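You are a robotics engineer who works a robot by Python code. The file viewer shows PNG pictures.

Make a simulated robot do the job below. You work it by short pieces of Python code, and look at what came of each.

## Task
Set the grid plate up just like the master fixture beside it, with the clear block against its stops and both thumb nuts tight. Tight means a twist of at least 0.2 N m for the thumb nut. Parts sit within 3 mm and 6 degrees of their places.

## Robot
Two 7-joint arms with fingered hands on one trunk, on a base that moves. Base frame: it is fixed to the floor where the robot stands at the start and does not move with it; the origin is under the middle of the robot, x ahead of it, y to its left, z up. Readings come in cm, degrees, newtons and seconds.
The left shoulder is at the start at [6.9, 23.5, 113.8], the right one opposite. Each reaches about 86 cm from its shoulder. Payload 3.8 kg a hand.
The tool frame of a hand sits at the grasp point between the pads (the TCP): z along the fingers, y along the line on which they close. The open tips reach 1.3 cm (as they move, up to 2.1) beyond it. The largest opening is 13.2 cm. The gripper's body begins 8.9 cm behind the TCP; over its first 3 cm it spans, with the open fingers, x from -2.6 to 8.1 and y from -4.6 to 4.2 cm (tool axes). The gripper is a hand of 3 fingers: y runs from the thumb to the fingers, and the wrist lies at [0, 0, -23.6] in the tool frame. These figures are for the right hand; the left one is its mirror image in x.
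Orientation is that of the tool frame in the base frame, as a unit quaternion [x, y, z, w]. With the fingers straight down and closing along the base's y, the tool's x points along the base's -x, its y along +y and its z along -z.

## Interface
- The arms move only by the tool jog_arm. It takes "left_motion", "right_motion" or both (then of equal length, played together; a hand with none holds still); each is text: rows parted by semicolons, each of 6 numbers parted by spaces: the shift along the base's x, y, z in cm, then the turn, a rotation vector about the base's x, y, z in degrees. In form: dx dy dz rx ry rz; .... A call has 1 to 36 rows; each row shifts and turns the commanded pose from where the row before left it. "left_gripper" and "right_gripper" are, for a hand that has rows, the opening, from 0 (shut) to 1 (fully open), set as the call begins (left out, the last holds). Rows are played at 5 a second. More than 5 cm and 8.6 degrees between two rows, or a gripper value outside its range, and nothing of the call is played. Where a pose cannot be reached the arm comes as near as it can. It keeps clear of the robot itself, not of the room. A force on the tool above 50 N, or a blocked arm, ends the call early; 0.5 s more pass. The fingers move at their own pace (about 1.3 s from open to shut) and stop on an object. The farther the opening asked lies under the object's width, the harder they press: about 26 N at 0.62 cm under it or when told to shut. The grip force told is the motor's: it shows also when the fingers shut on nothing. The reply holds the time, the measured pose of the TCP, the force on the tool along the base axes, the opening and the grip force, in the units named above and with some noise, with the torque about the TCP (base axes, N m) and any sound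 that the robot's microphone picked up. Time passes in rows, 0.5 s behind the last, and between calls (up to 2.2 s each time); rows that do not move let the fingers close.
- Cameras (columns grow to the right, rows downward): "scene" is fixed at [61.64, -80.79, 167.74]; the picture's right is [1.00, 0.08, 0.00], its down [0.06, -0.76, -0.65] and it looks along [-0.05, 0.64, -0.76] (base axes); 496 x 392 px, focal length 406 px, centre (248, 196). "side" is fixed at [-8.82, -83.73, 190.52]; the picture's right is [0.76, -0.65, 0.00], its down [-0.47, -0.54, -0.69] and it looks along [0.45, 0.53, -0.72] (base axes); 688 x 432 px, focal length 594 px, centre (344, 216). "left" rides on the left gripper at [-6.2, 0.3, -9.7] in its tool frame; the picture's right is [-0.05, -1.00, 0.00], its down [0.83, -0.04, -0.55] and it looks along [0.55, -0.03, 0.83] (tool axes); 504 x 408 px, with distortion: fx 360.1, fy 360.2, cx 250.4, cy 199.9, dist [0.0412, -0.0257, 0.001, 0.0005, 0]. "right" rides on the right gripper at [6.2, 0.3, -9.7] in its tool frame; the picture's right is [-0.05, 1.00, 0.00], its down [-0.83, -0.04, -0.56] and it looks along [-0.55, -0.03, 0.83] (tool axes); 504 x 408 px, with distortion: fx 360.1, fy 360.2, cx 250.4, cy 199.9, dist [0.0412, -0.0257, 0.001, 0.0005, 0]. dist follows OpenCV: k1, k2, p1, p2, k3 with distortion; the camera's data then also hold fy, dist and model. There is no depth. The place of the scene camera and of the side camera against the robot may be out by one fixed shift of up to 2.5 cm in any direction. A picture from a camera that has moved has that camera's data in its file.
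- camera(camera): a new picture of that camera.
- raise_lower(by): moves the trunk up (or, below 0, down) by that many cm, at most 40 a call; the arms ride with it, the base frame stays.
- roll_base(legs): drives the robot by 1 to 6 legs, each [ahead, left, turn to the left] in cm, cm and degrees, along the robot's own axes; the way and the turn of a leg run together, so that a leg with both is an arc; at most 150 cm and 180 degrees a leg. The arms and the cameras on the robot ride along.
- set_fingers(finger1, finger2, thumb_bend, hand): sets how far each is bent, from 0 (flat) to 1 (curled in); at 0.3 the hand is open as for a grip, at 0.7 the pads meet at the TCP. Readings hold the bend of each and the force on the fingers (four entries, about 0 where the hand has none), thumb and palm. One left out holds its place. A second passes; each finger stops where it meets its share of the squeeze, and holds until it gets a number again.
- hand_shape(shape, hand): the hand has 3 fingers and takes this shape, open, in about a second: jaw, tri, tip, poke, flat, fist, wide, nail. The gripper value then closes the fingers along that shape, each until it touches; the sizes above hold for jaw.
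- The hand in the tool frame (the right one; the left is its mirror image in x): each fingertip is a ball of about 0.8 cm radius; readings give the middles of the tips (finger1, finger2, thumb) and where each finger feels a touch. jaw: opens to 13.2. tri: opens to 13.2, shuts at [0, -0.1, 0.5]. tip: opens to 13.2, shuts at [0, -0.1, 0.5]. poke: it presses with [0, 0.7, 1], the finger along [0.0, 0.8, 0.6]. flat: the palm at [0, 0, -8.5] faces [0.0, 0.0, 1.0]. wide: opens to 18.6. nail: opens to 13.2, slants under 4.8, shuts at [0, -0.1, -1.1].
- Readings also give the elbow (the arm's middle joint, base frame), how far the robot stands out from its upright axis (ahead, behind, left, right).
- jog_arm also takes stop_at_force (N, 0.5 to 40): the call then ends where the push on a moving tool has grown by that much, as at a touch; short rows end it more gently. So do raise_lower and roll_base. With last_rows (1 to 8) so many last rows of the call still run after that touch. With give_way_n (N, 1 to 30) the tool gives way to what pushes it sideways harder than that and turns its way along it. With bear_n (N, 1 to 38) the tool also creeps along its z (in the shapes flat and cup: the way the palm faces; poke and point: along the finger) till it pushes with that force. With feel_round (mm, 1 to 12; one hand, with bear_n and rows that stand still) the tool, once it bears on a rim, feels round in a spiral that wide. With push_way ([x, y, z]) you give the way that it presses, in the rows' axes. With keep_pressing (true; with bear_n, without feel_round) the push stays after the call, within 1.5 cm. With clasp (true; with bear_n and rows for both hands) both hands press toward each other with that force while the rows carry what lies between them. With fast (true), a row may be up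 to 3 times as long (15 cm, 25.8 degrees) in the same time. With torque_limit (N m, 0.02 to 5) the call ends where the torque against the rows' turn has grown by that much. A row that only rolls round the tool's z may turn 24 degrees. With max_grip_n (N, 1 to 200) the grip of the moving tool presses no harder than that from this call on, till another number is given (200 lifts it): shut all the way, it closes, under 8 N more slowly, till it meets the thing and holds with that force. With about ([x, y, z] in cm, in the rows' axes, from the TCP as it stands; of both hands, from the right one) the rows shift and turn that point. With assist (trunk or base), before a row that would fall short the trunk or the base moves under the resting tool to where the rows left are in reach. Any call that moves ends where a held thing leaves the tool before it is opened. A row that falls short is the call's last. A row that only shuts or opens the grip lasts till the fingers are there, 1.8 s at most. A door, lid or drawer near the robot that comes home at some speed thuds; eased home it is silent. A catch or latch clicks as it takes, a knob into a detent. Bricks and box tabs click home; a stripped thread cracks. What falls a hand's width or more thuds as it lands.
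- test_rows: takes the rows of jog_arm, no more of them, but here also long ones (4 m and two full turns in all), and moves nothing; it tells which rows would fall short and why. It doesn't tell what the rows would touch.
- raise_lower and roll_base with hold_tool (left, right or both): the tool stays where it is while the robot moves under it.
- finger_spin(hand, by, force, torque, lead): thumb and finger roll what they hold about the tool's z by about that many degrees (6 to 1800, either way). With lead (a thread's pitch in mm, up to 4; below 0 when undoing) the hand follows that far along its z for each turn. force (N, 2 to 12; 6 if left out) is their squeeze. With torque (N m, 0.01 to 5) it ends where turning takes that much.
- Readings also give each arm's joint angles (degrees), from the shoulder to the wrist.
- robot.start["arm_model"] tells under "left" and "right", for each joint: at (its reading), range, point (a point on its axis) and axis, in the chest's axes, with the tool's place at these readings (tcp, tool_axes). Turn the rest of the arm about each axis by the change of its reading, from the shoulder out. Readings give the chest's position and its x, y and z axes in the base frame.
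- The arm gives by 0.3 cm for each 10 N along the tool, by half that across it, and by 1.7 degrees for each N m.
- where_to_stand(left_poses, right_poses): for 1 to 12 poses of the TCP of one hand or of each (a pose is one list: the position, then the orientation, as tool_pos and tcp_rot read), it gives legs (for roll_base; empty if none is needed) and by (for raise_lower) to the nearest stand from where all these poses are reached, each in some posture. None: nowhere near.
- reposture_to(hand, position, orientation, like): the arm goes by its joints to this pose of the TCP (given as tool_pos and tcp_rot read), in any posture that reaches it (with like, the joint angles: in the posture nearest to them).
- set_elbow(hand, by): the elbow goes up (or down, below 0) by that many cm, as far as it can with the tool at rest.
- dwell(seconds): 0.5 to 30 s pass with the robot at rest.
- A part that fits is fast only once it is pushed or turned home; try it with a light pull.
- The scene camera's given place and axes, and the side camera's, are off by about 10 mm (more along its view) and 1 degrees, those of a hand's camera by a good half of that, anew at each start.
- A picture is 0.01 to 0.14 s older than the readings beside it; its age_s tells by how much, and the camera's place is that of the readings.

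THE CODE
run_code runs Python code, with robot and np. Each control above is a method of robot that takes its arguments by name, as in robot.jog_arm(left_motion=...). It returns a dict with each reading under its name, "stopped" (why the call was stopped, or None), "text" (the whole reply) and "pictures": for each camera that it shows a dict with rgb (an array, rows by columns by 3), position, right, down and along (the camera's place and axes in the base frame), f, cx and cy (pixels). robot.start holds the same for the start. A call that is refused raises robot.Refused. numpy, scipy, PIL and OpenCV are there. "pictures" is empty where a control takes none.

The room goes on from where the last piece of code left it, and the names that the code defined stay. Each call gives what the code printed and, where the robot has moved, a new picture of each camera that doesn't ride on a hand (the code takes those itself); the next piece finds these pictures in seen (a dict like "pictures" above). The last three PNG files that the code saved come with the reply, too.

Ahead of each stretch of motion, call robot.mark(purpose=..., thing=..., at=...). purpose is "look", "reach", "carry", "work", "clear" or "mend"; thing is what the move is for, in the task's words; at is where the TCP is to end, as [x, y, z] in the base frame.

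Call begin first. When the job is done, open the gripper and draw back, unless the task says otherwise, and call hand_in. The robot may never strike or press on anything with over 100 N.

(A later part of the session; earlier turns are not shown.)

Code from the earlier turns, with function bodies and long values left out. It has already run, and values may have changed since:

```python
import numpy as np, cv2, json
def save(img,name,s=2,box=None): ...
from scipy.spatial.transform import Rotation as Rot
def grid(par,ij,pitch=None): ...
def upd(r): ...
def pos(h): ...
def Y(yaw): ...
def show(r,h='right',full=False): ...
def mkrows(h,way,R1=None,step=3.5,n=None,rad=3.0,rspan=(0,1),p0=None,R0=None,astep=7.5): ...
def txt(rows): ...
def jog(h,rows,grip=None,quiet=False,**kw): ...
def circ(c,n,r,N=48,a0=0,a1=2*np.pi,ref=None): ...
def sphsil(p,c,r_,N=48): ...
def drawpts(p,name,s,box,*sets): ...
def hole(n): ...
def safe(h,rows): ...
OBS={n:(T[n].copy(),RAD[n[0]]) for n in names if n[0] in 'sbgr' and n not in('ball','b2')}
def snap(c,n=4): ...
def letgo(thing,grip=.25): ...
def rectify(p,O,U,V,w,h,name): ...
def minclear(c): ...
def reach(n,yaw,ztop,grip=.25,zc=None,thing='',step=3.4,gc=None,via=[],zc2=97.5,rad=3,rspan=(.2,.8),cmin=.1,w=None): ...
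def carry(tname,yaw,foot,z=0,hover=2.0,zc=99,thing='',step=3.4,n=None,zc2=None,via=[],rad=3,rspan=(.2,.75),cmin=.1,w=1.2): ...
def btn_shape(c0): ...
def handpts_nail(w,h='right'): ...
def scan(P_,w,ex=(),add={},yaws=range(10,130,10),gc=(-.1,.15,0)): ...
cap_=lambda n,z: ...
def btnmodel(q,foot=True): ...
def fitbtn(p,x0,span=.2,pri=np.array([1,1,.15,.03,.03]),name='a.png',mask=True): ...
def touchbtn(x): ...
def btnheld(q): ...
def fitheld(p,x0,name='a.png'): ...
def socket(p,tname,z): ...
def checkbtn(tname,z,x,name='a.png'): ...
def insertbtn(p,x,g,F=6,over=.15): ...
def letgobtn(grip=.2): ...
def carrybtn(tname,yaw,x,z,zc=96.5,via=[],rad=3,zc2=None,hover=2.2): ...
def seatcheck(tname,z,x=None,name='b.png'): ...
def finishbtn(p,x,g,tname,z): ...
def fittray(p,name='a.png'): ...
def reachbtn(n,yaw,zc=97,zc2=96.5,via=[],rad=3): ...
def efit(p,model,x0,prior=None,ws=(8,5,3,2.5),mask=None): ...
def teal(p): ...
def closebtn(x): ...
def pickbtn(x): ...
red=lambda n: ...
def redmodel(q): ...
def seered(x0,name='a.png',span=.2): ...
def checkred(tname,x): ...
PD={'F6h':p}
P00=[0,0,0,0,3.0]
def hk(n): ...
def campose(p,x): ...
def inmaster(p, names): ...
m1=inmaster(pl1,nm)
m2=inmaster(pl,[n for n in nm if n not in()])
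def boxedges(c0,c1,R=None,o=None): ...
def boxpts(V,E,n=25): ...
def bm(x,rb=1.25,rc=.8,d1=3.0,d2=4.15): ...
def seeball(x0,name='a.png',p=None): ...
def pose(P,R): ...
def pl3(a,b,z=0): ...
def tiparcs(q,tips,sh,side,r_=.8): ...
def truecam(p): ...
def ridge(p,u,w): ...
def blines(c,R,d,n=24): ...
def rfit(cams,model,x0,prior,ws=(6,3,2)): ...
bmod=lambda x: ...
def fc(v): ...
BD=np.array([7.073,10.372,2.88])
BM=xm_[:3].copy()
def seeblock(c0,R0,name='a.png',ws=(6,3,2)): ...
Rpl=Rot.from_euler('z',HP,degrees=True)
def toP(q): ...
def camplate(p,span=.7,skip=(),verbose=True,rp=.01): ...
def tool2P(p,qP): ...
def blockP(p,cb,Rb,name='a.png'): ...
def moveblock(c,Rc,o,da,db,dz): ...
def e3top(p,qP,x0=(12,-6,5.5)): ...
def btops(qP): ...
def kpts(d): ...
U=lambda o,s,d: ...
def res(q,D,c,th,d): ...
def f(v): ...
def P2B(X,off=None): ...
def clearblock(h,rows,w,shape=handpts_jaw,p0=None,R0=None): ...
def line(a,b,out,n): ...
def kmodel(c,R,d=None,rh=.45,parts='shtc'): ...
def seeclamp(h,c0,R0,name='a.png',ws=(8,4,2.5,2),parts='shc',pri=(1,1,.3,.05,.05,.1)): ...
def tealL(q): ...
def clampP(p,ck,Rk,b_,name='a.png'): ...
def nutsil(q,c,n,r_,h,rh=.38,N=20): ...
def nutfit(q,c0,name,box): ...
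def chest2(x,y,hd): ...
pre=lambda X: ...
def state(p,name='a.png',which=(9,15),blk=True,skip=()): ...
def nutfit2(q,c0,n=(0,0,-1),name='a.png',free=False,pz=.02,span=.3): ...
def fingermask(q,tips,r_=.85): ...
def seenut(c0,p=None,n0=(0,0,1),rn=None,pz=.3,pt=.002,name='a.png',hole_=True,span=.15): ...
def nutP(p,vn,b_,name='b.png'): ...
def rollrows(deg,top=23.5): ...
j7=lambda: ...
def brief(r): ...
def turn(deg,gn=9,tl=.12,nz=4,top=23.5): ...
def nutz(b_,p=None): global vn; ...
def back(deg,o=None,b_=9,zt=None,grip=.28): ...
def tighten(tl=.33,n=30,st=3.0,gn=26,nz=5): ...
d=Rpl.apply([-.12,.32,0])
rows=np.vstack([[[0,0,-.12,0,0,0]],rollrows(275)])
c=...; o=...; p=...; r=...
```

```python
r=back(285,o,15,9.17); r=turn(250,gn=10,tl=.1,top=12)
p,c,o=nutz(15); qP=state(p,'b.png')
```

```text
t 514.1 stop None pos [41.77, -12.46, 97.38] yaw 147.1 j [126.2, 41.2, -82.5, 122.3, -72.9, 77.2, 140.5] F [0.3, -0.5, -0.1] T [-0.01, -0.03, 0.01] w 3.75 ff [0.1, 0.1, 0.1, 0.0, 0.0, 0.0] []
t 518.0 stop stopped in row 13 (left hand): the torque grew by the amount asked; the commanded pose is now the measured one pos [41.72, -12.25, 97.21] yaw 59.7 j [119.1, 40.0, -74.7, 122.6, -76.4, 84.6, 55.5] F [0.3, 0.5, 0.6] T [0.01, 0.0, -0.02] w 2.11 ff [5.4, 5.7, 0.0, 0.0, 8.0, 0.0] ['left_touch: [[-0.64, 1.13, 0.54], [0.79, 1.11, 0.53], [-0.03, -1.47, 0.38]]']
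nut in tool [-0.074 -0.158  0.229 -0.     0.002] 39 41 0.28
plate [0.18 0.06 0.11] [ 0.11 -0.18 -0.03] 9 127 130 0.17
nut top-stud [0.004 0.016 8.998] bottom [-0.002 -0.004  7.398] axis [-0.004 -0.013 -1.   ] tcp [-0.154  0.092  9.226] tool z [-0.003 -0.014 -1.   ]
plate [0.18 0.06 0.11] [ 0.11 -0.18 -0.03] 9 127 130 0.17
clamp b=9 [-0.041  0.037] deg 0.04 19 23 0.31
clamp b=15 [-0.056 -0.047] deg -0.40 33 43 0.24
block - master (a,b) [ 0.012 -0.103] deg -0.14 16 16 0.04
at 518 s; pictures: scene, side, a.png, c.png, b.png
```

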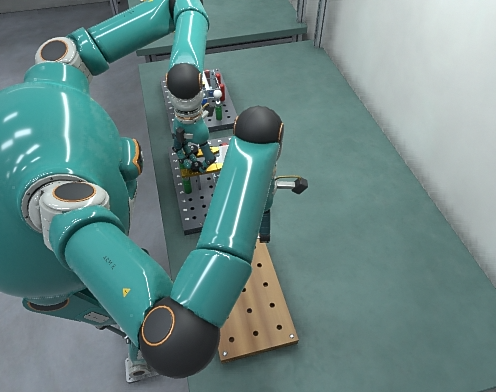

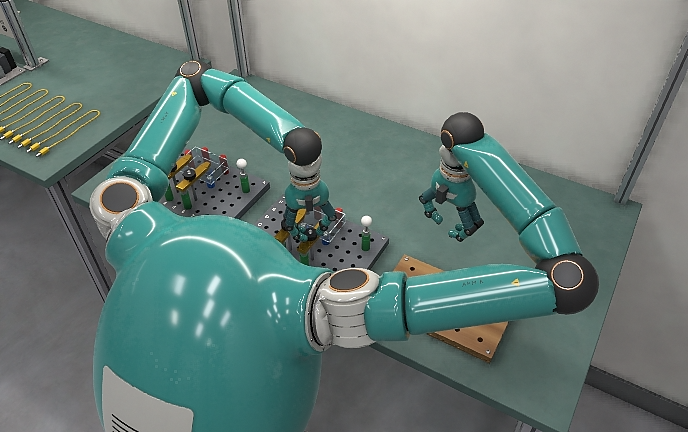

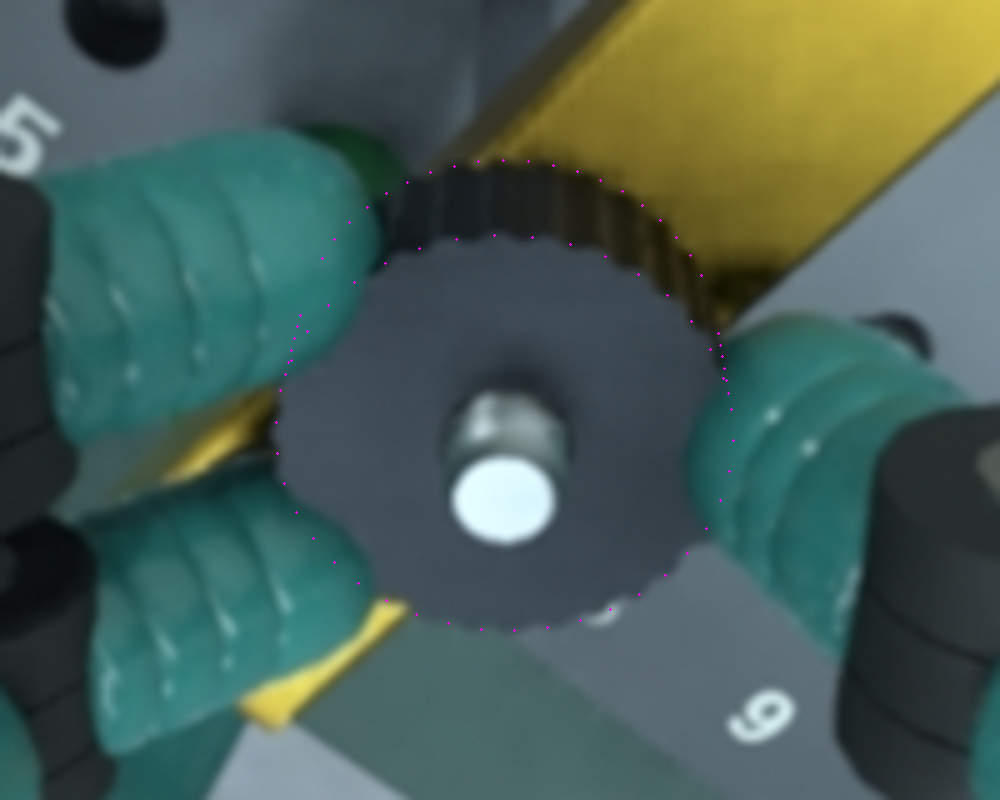

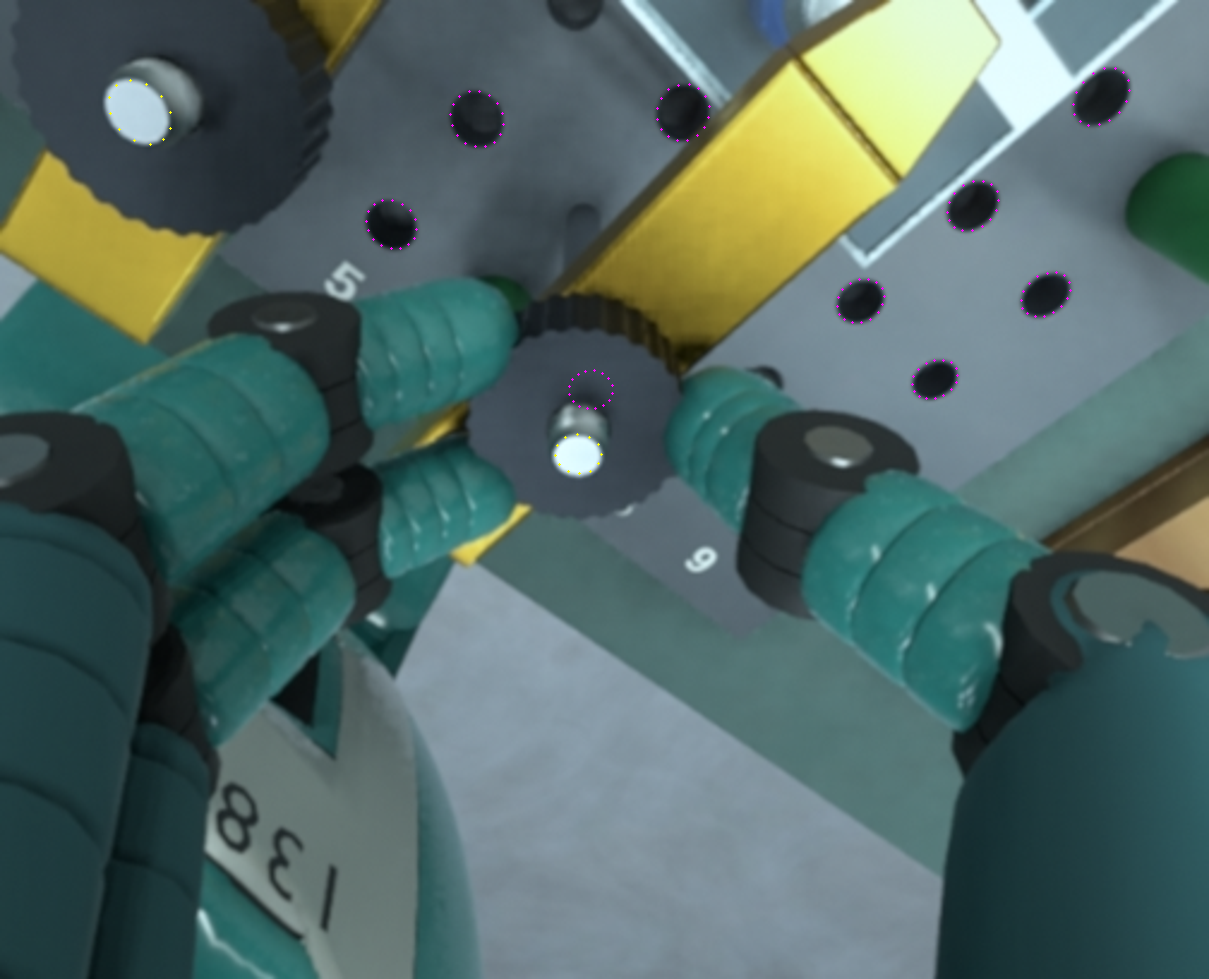

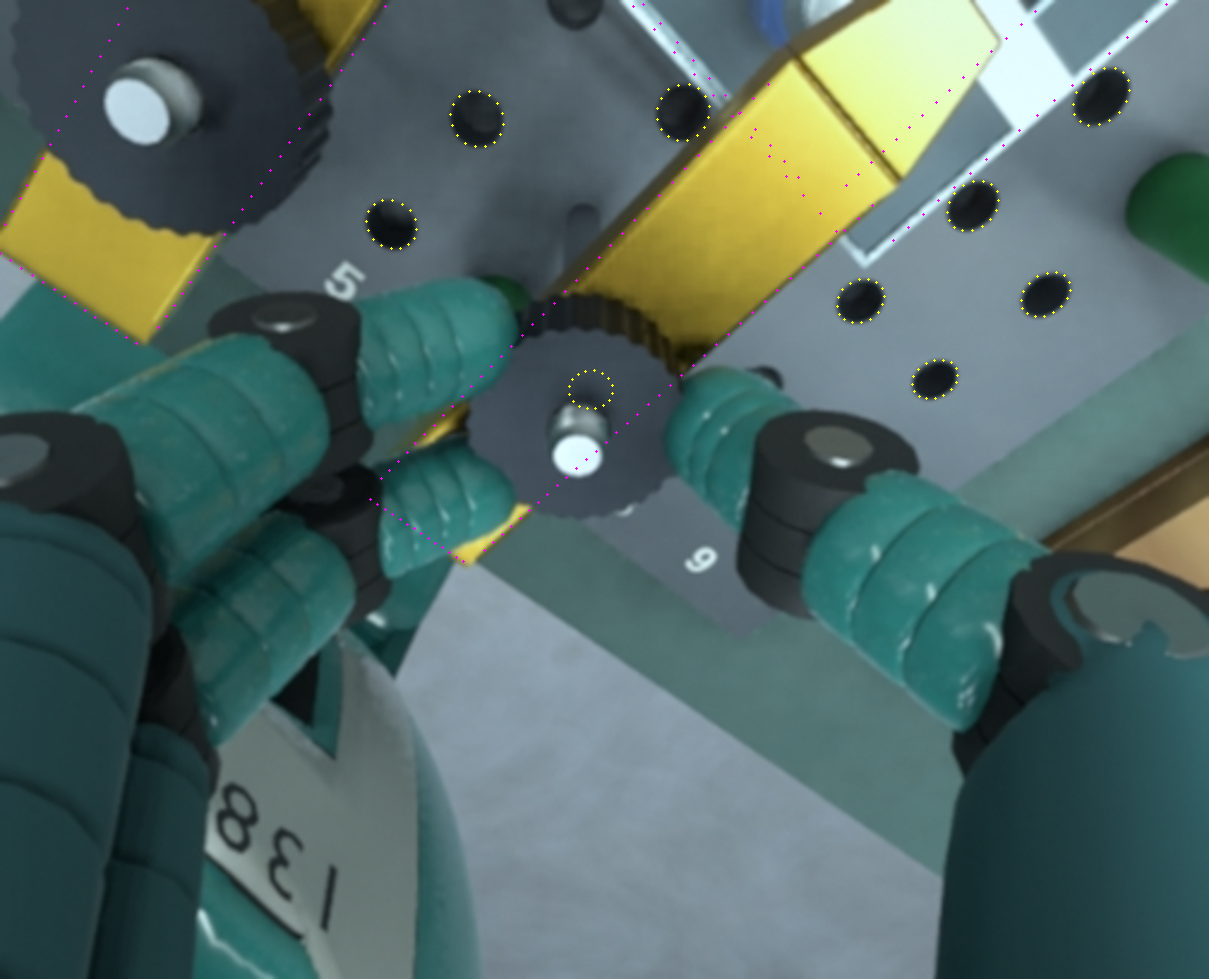

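```python
r=tighten()
p,c,o=nutz(15); qP=state(p,'b.png',skip=('A7',))
```

```text
t 524.4 stop stopped in row 23 (left hand): the torque grew by the amount asked; the commanded pose is now the measured one pos [41.71, -12.24, 97.2] yaw 10.6 j [115.2, 38.7, -71.2, 122.3, -78.2, 88.4, 7.0] F [0.3, -0.5, -0.6] T [0.02, 0.05, 0.25] w 1.99 ff [13.4, 17.4, 0.0, 0.0, 24.6, 0.0] ['left_touch: [[-0.77, 1.11, 0.53], [0.86, 1.03, 0.45], [0.14, -1.48, 0.34]]']
turned 49.2 grip 25.8
nut in tool [-0.184 -0.126  0.199 -0.001  0.002] 32 38 0.37
plate [0.14 0.   0.1 ] [-0.03 -0.12  0.01] 8 122 122 0.17
nut top-stud [ 0.037 -0.006  9.021] bottom [ 0.034 -0.012  7.421] axis [-0.002 -0.004 -1.   ] tcp [-0.124  0.148  9.219] tool z [-0.004 -0.005 -1.   ]
plate [0.14 0.   0.1 ] [-0.05 -0.13  0.01] 7 106 106 0.16
clamp b=9 [0.009 0.119] deg 0.71 22 24 0.22
clamp b=15 [-0.157 -0.032] deg -1.15 40 43 0.23
block - master (a,b) [ 0.013 -0.011] deg -0.13 23 23 0.06
at 524 s; pictures: scene, side, a.png, c.png, b.png
```

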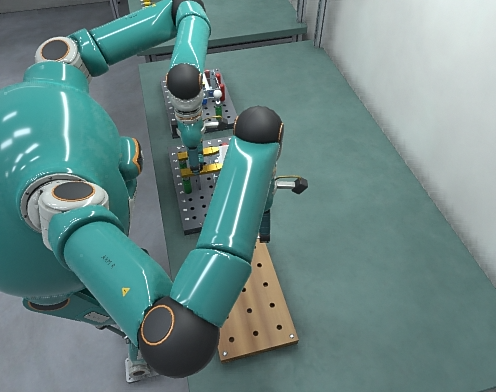

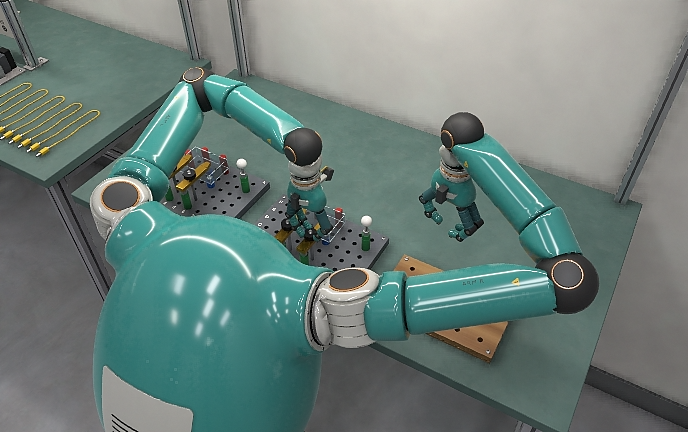

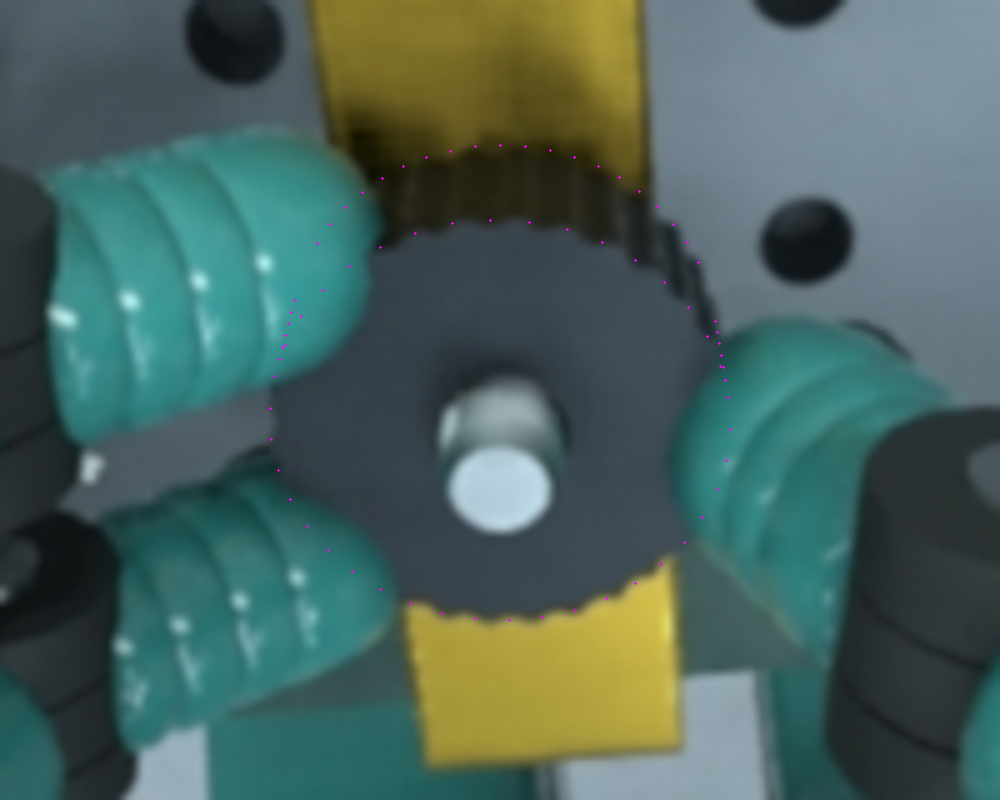

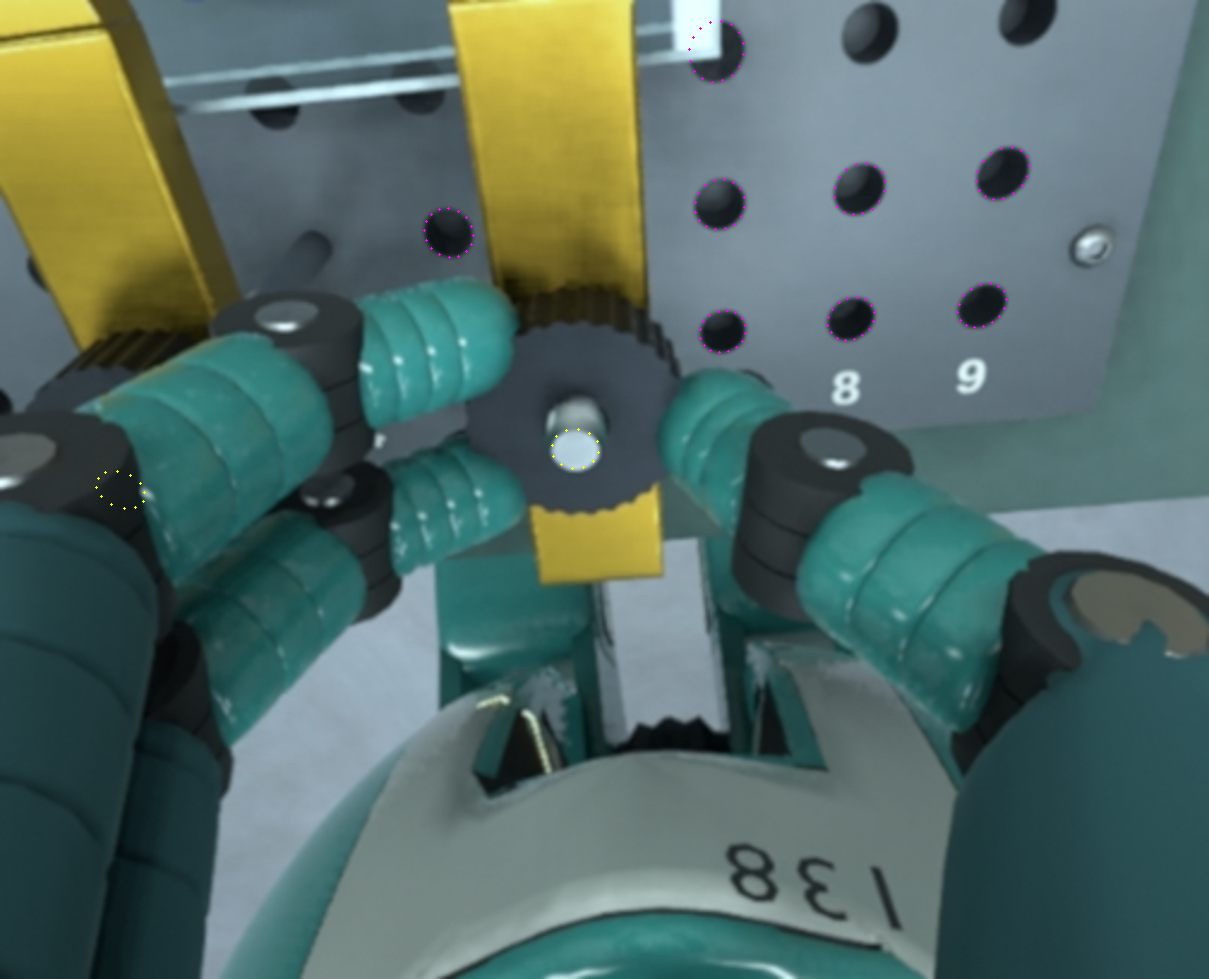

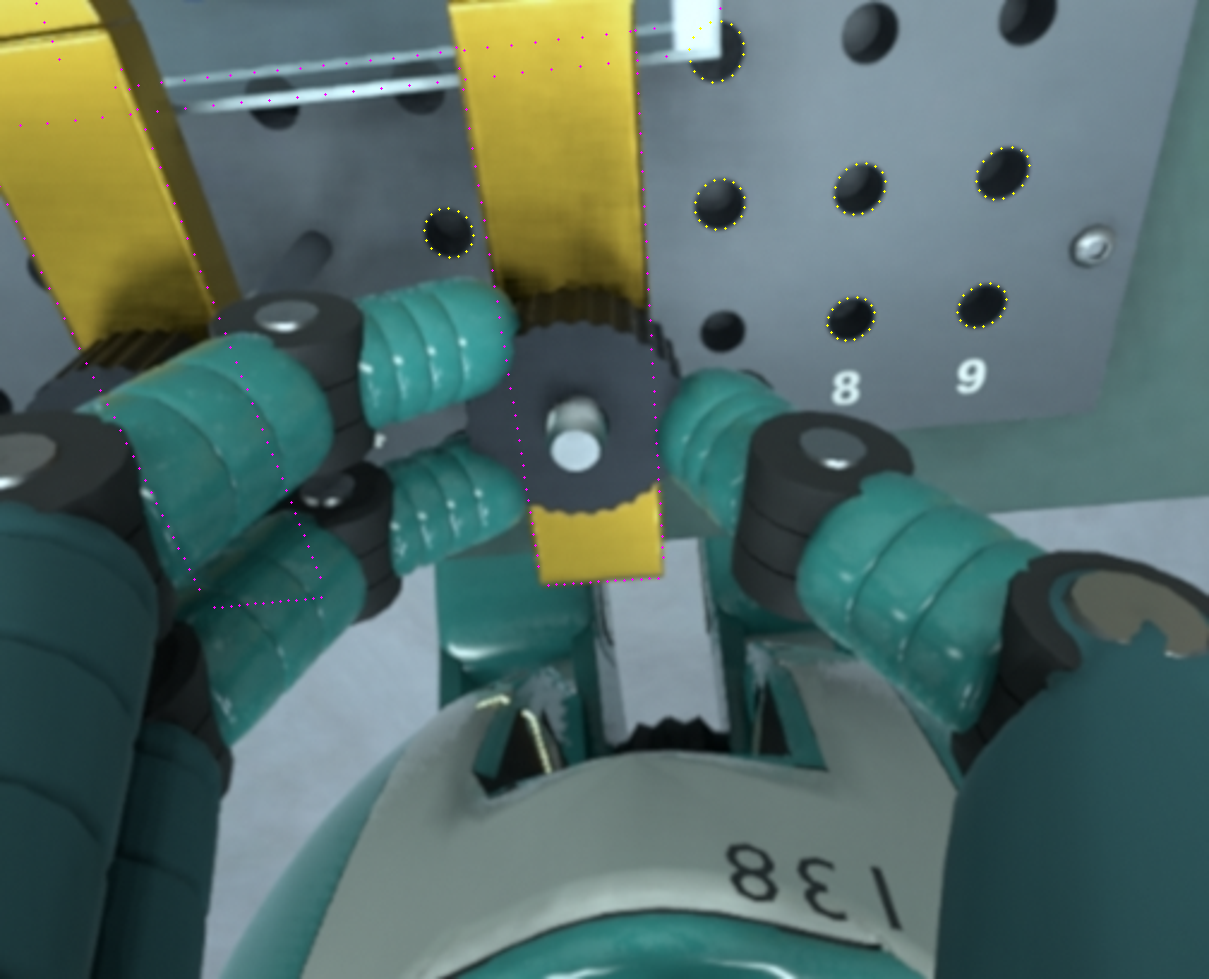

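```python
tg=np.array([54.5,-6.5,107.5])
robot.mark(purpose='clear',thing='thumb nut',at=tg.tolist())
r=jog('left',np.zeros((2,6)),grip=.32)
assert r['left_gripper_width']>3.7 and max(r['left_finger forces'])<1.5
p0=pos('left'); OBS['N6']=(hole('B6')+[0,0,8.97],1.5)
r=jog('left',[[0,0,.8,0,0,0],[0,0,1.6,0,0,0],[0,0,2.0,0,0,0]],quiet=True) if False else r
rows=mkrows('left',[p0+[0,0,7],tg],Y(12),rad=3,step=3.0)
cs=clearblock('left',rows,4.3); print(cs)
r=jog('left',safe('left',rows))
p=snap('left'); PD['fin']=p; save(p['rgb'],'a.png',2.4)
```

```text
t 525.9 stop None | left pos [41.71, -12.25, 97.2] yaw 10.1 z [ 0.001 -0.01  -1.   ] F [0.8, 0.1, 0.3] T [-0.01, -0.01, 0.04] w 4.2 g 0.1
   tips [[-1.19, 2.89, 0.45], [1.13, 3.08, 0.57], [0.02, -2.98, 0.36]] ff [0.1, 0.0, 0.0, 0.0, 0.0, 0.1]
    ['left_mean force: [-0.24, 0.1, 0.28]', 'right_mean force: [0.13, 0.32, 0.17]', "left joints allow a turn about the tool's z of: [180.0, -170.0]"]
0.7N4 2.3N4 4.8B4 6.5B4 8.1B4 8.6E9 9.3E9 10.2E9 10.7E9
t 528.2 stop None | left pos [54.41, -6.37, 107.66] yaw 12.2 z [-0.     0.004 -1.   ] F [0.0, 0.8, 0.0] T [0.01, -0.01, -0.01] w 4.25 g 0.0
   tips [[-1.19, 2.89, 0.45], [1.2, 2.86, 0.64], [0.02, -2.98, 0.36]] ff [0.1, 0.0, 0.0, 0.0, 0.1, 0.1]
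    ["left joints allow a turn about the tool's z of: [150.0, -200.0]"]
at 528 s; pictures: scene, side, a.png
```

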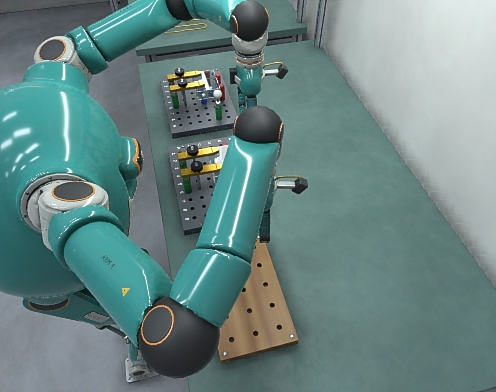

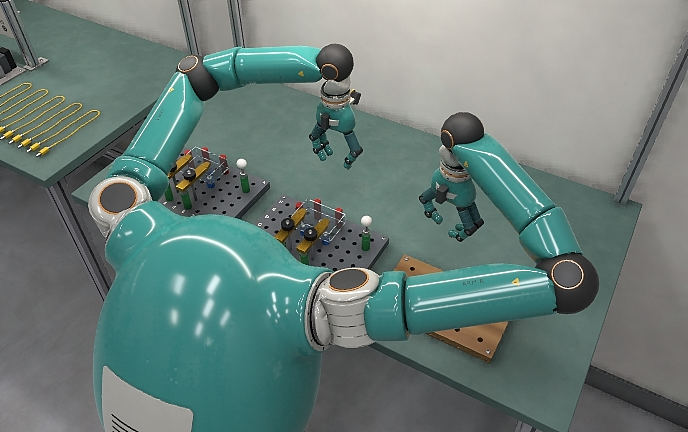

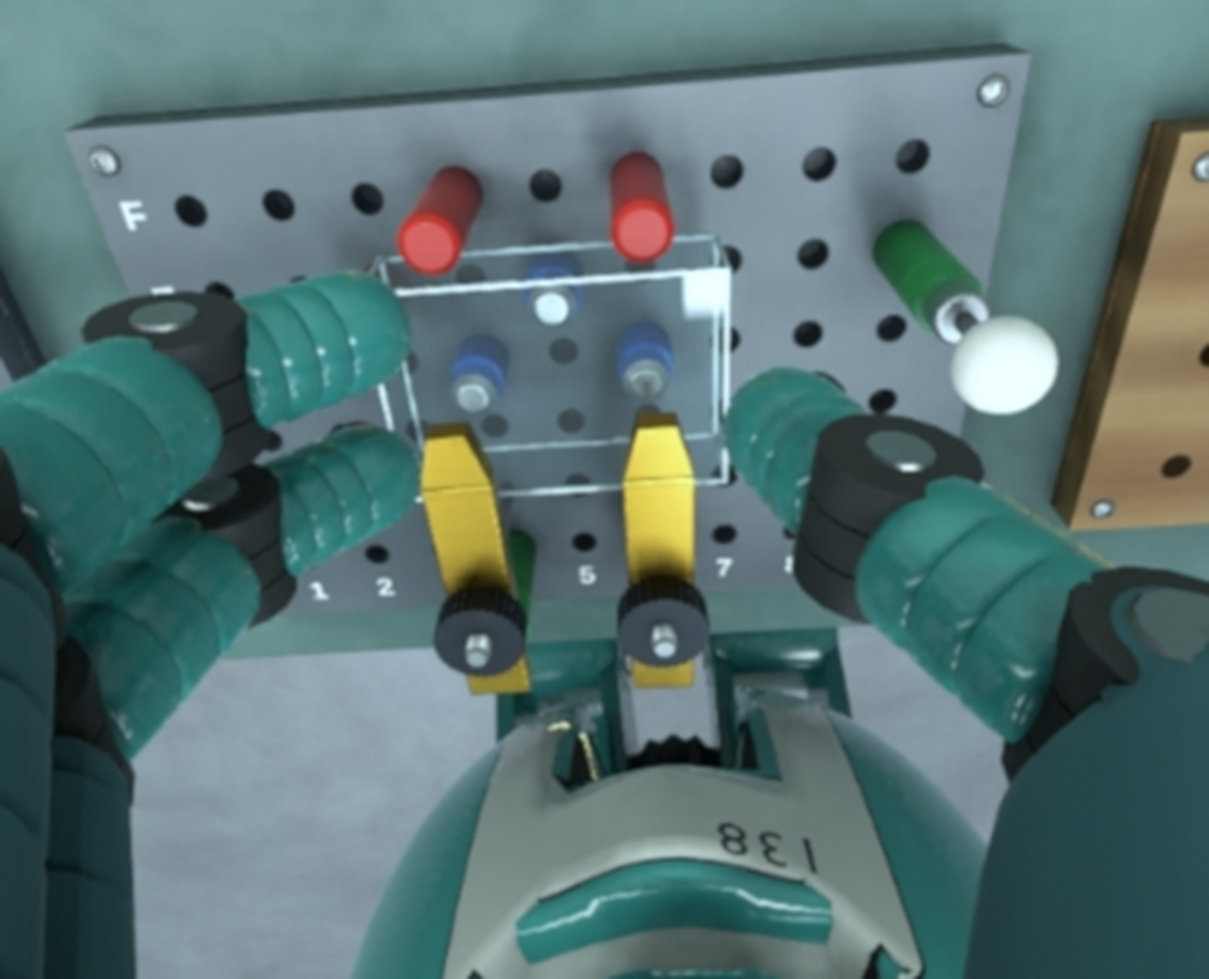

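```python
z0=txt(np.zeros((1,6)))
robot.mark(purpose='clear',thing='grid plate',at=pos('left').round(2).tolist())
r=upd(robot.jog_arm(left_motion=z0,right_motion=z0,left_gripper=1.0,right_gripper=1.0)); show(r,'left')
p=snap('left',8); PD['fin2']=p
qF=camplate(p,rp=.02)
def measure(q,name):
    out={}; U=[]; q.pop('_g',None); q.pop('_f',None); zz=[0,0,1]
    v,I=rfit([q],lambda x:blines(x[:3],Rot.from_rotvec(x[3:6]),BD),[*BM,.0001,0,0],np.array([.5,.5,.3,.02,.02,.05]),ws=(3,2,2)); out['block']=np.r_[v[:3]*[1,-1,1],np.degrees(v[3:])]; U.append(I['u'])
    for nme in('F4','F6','E3'):
        c0=grid(P00,[hk(nme)])[0]
        arc=(0,2*np.pi) if nme!='E3' else (np.radians(20),np.radians(200))
        v,I=efit(q,lambda x:[circ([x[0],x[1],5.35],zz,.9,24,*arc)],c0[:2]+.01,prior=np.array([.3,.3]),ws=(2.5,2,1.5)); out[nme]=v*[1,-1]; U.append(I['u'])
    for nme in('D4','D6','E5'):
        c0=grid(P00,[hk(nme)])[0]
        v,I=efit(q,lambda x:[circ([x[0],x[1],3.3],zz,.5,16)],c0[:2]+.01,prior=np.array([.3,.3]),ws=(2,1.5)); out[nme]=v*[1,-1]; U.append(I['u'])
    v,I=efit(q,lambda x:[sphsil(q,x,1.25,40)],[12,-24,9.1],prior=np.array([.3,.3,.03]),ws=(4,2.5,2)); out['ball']=v*[1,-1,1]; U.append(I['u'])
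    for b_ in(9,15):
        def km(v):
            c=np.r_[v[:2],7.33]; R=Rot.from_euler('z',v[2]); L=kmodel(c,R,parts='sht'); a,b=line([6.8,-.6,-.03],[6.8,.6,-.03],[1,0,0],8); return L+[(R.apply(a)+c,R.apply(b)+c)]
        v,I=efit(q,km,[3.01,-b_,0],prior=np.array([.3,.3,.05]),ws=(2.5,2,1.5)); out['clamp%d'%b_]=np.r_[v[:2]*[1,-1],np.degrees(v[2])]; U.append(I['u'])
        v,I=efit(q,lambda x:[circ(x,zz,1.475,32)],[3,-b_,8.97],prior=np.array([.01,.1,.3]),ws=(2.5,2)); out['nut%d'%b_]=v*[1,-1,1]; U.append(I['u'])
    u=np.vstack(U); lo=np.maximum(u.min(0)-15,0).astype(int); hi=np.minimum(u.max(0)+15,[504,408]).astype(int); drawpts(q,name,3.6,(*lo,*hi),u); return out
A=measure(qF,'a.png'); B=measure(m1,'b.png'); C=measure(m2,'c.png')
for k in A: print('%-8s'%k,A[k].round(2),'| master',B[k].round(2),C[k].round(2),'| diff',(A[k]-B[k]).round(2))
for nme,D in(('plate',A),('master',B),('master2',C)):
    b=D['block']; th=np.radians(b[5])
    print(nme,'gaps F4 %.3f F6 %.3f E3 %.3f'%(D['F4'][0]-.9-(b[0]+3.6-th*(b[1]-9)),D['F6'][0]-.9-(b[0]+3.6-th*(b[1]-15)),(b[1]-5.25-th*(12-b[0]))-(D['E3'][1]+.9)))
save(p['rgb'],'c.png',2.4)
```

```text
t 529.5 stop None | left pos [54.41, -6.38, 107.66] yaw 12.2 z [-0.     0.004 -1.   ] F [-0.5, -0.6, 0.6] T [-0.01, 0.03, 0.02] w 13.18 g 0.1
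   tips [[-1.2, 7.4, 0.52], [1.21, 7.3, 0.42], [0.06, -7.55, 0.43]] ff [0.1, 0.0, 0.0, 0.0, 0.0, 0.0]
    ['left_mean force: [0.26, 0.11, -0.08]', 'right_mean force: [0.01, -0.09, 0.22]', "left joints allow a turn about the tool's z of: [150.0, -200.0]", "right joints allow a turn about the tool's z of: [190.0, -160.0]"]
plate [0.12 0.04 0.19] [-0.02 -0.03  0.08] 33 510 517 0.35
block    [10.49 12.12  4.79  0.11 -0.26 -0.22] | master [10.46 12.2   4.8   0.09  0.07 -0.06] [10.48 12.2   4.83 -0.    0.08 -0.01] | diff [ 0.03 -0.08 -0.01  0.02 -0.33 -0.16]
F4       [15.05  9.  ] | master [14.99  8.99] [15.    8.97] | diff [0.06 0.01]
F6       [14.99 15.04] | master [14.98 15.  ] [14.97 14.98] | diff [0.01 0.04]
E3       [11.95  5.94] | master [11.99  5.96] [11.99  5.99] | diff [-0.04 -0.02]
D4       [9.04 9.01] | master [9.06 9.05] [9.13 9.05] | diff [-0.02 -0.04]
D6       [ 9.15 14.97] | master [ 9.1  15.01] [ 9.02 15.05] | diff [ 0.05 -0.04]
E5       [12.05 12.06] | master [12.06 12.01] [12.06 12.04] | diff [-0.01  0.05]
ball     [11.96 24.05  9.07] | master [12.   24.01  9.08] [12.01 24.01  9.08] | diff [-0.04  0.03 -0.01]
clamp9   [2.97 8.92 0.75] | master [2.89 9.07 1.04] [ 2.87  8.94 -0.13] | diff [ 0.08 -0.15 -0.29]
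nut9     [3.   8.98 8.97] | master [3.   9.   9.05] [3.   8.98 9.04] | diff [ 0.   -0.01 -0.08]
clamp15  [ 2.8  15.03 -1.06] | master [ 2.86 15.01  0.12] [ 2.86 15.01  0.39] | diff [-0.07  0.02 -1.19]
nut15    [ 3.   15.01  8.97] | master [ 3.   14.99  9.05] [ 3.   15.    9.05] | diff [ 0.    0.01 -0.08]
plate gaps F4 0.042 F6 0.007 E3 0.032
master gaps F4 0.024 F6 0.022 E3 0.086
master2 gaps F4 0.014 F6 -0.007 E3 0.058
at 530 s; pictures: scene, side, a.png, b.png, c.png
```

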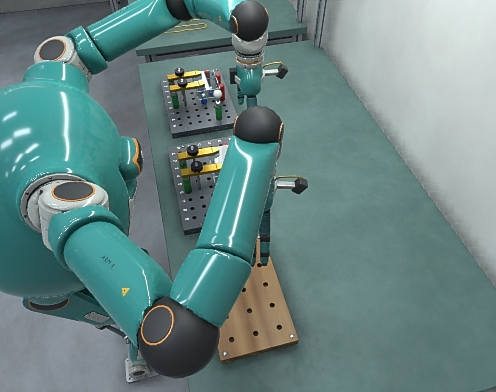

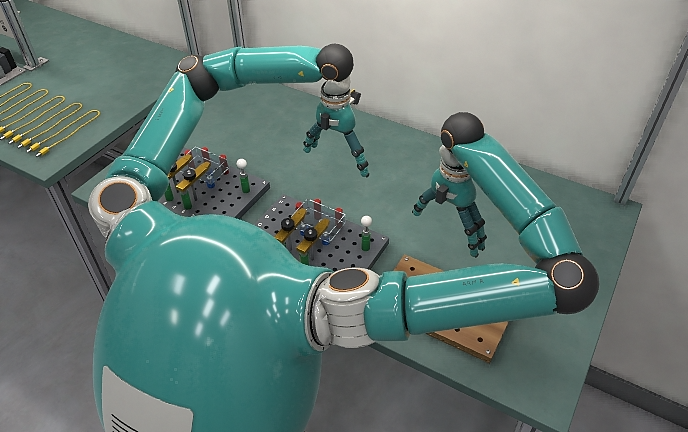

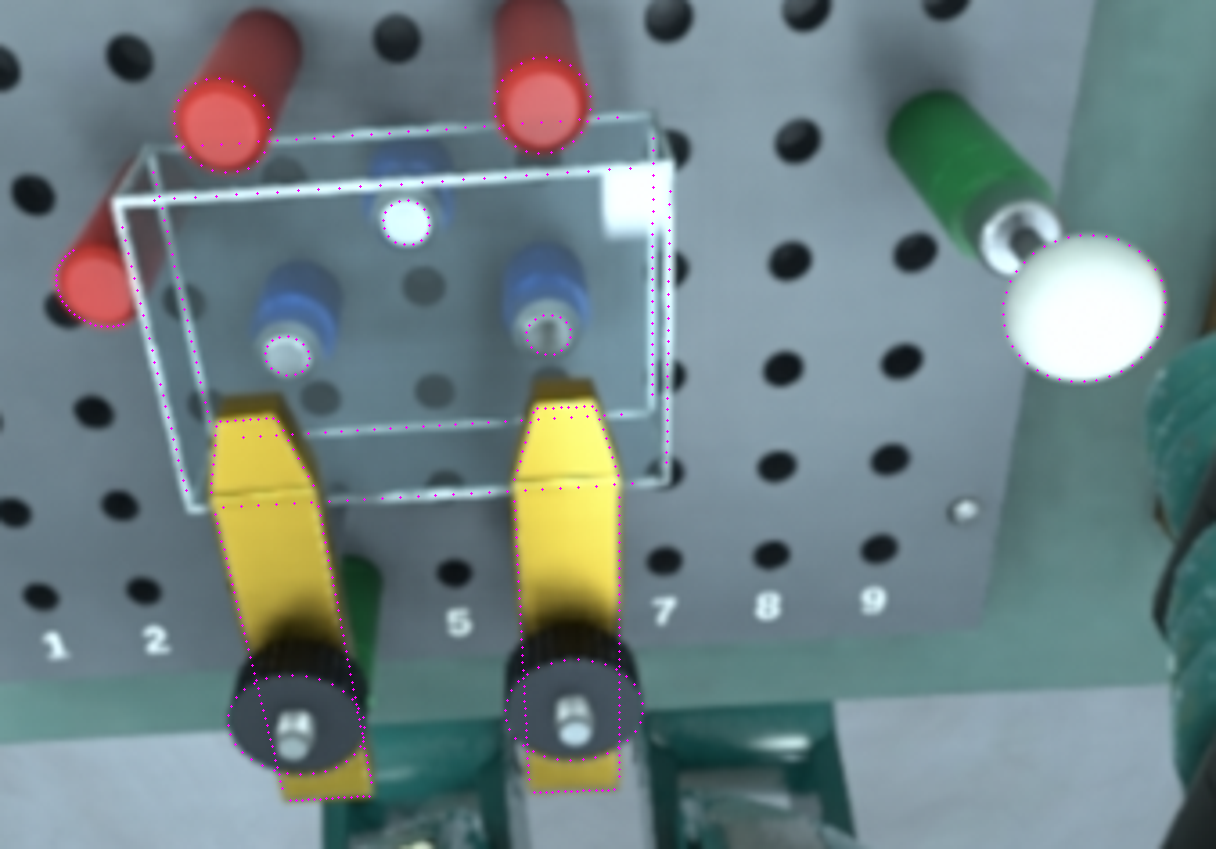

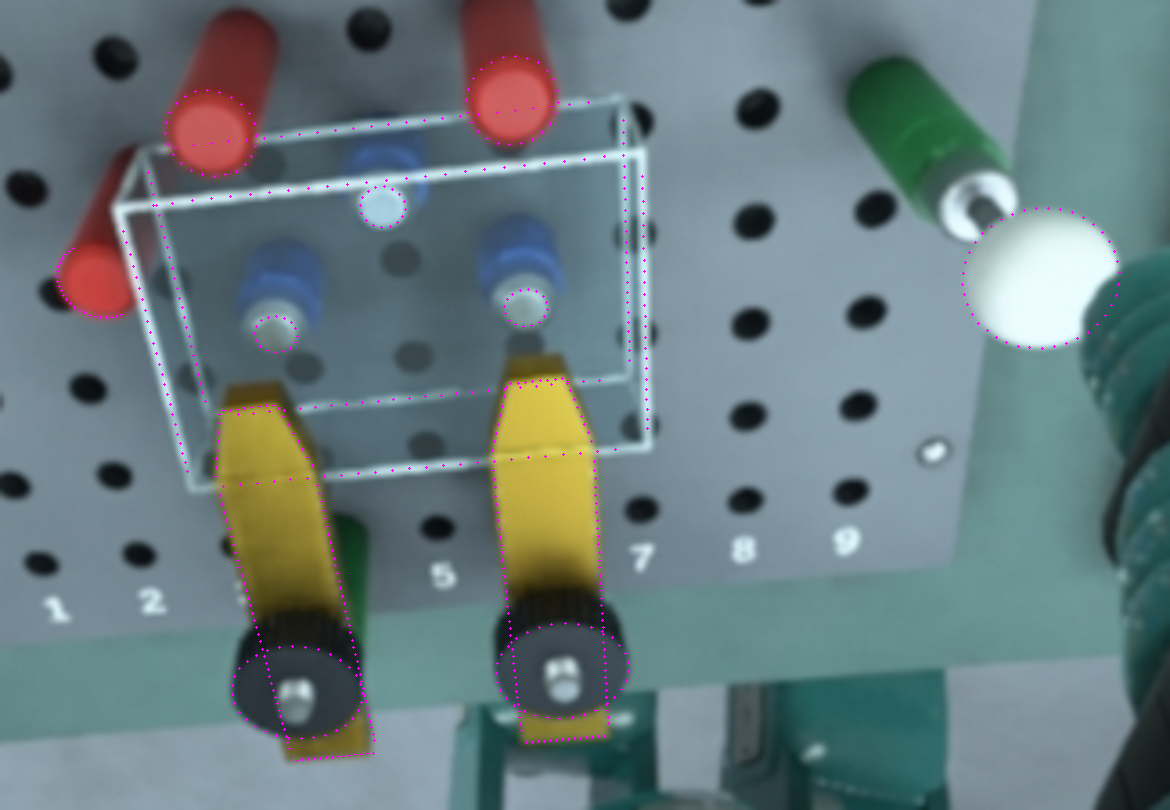

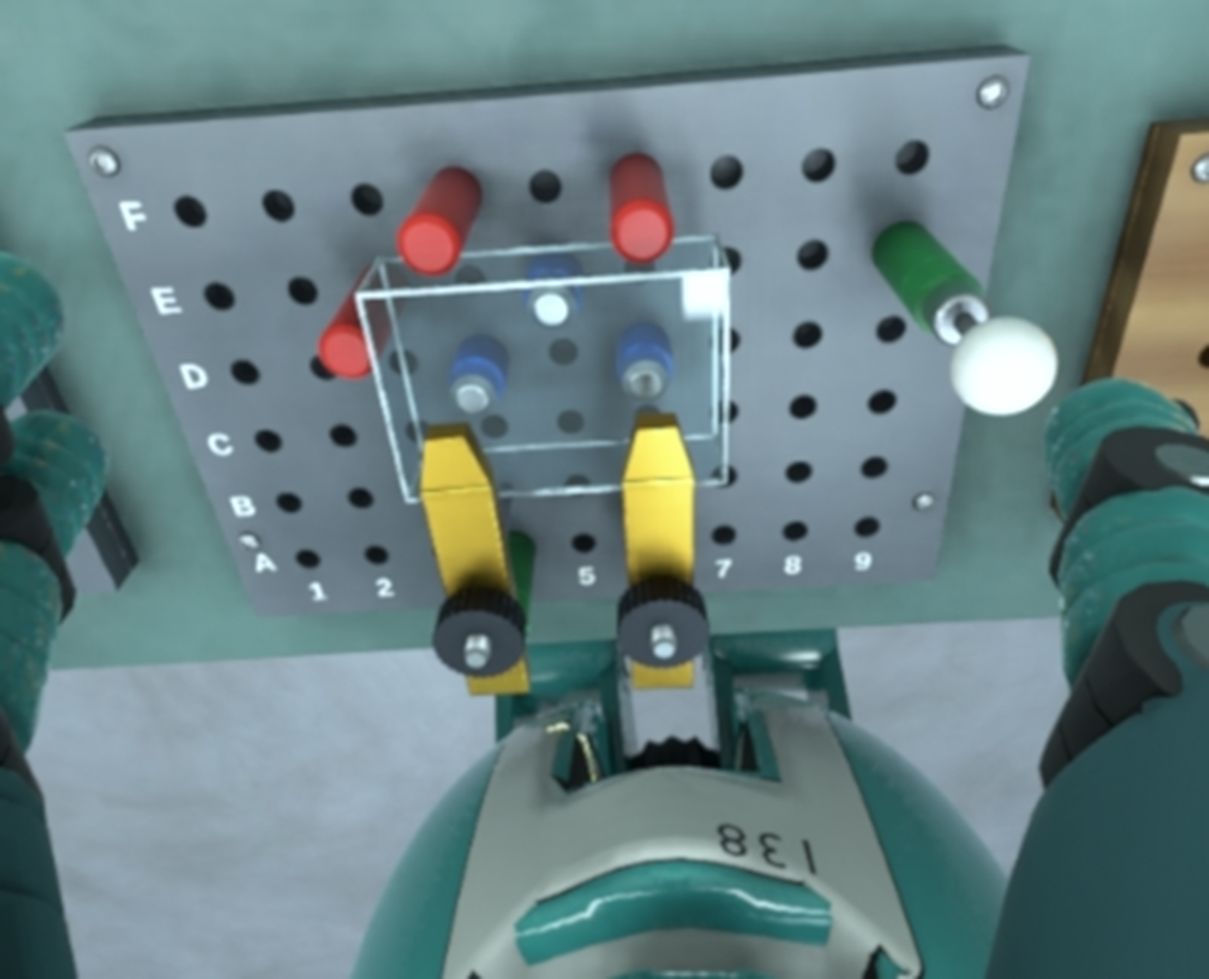

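Request:
hand_in()

```text
Handed in.
```

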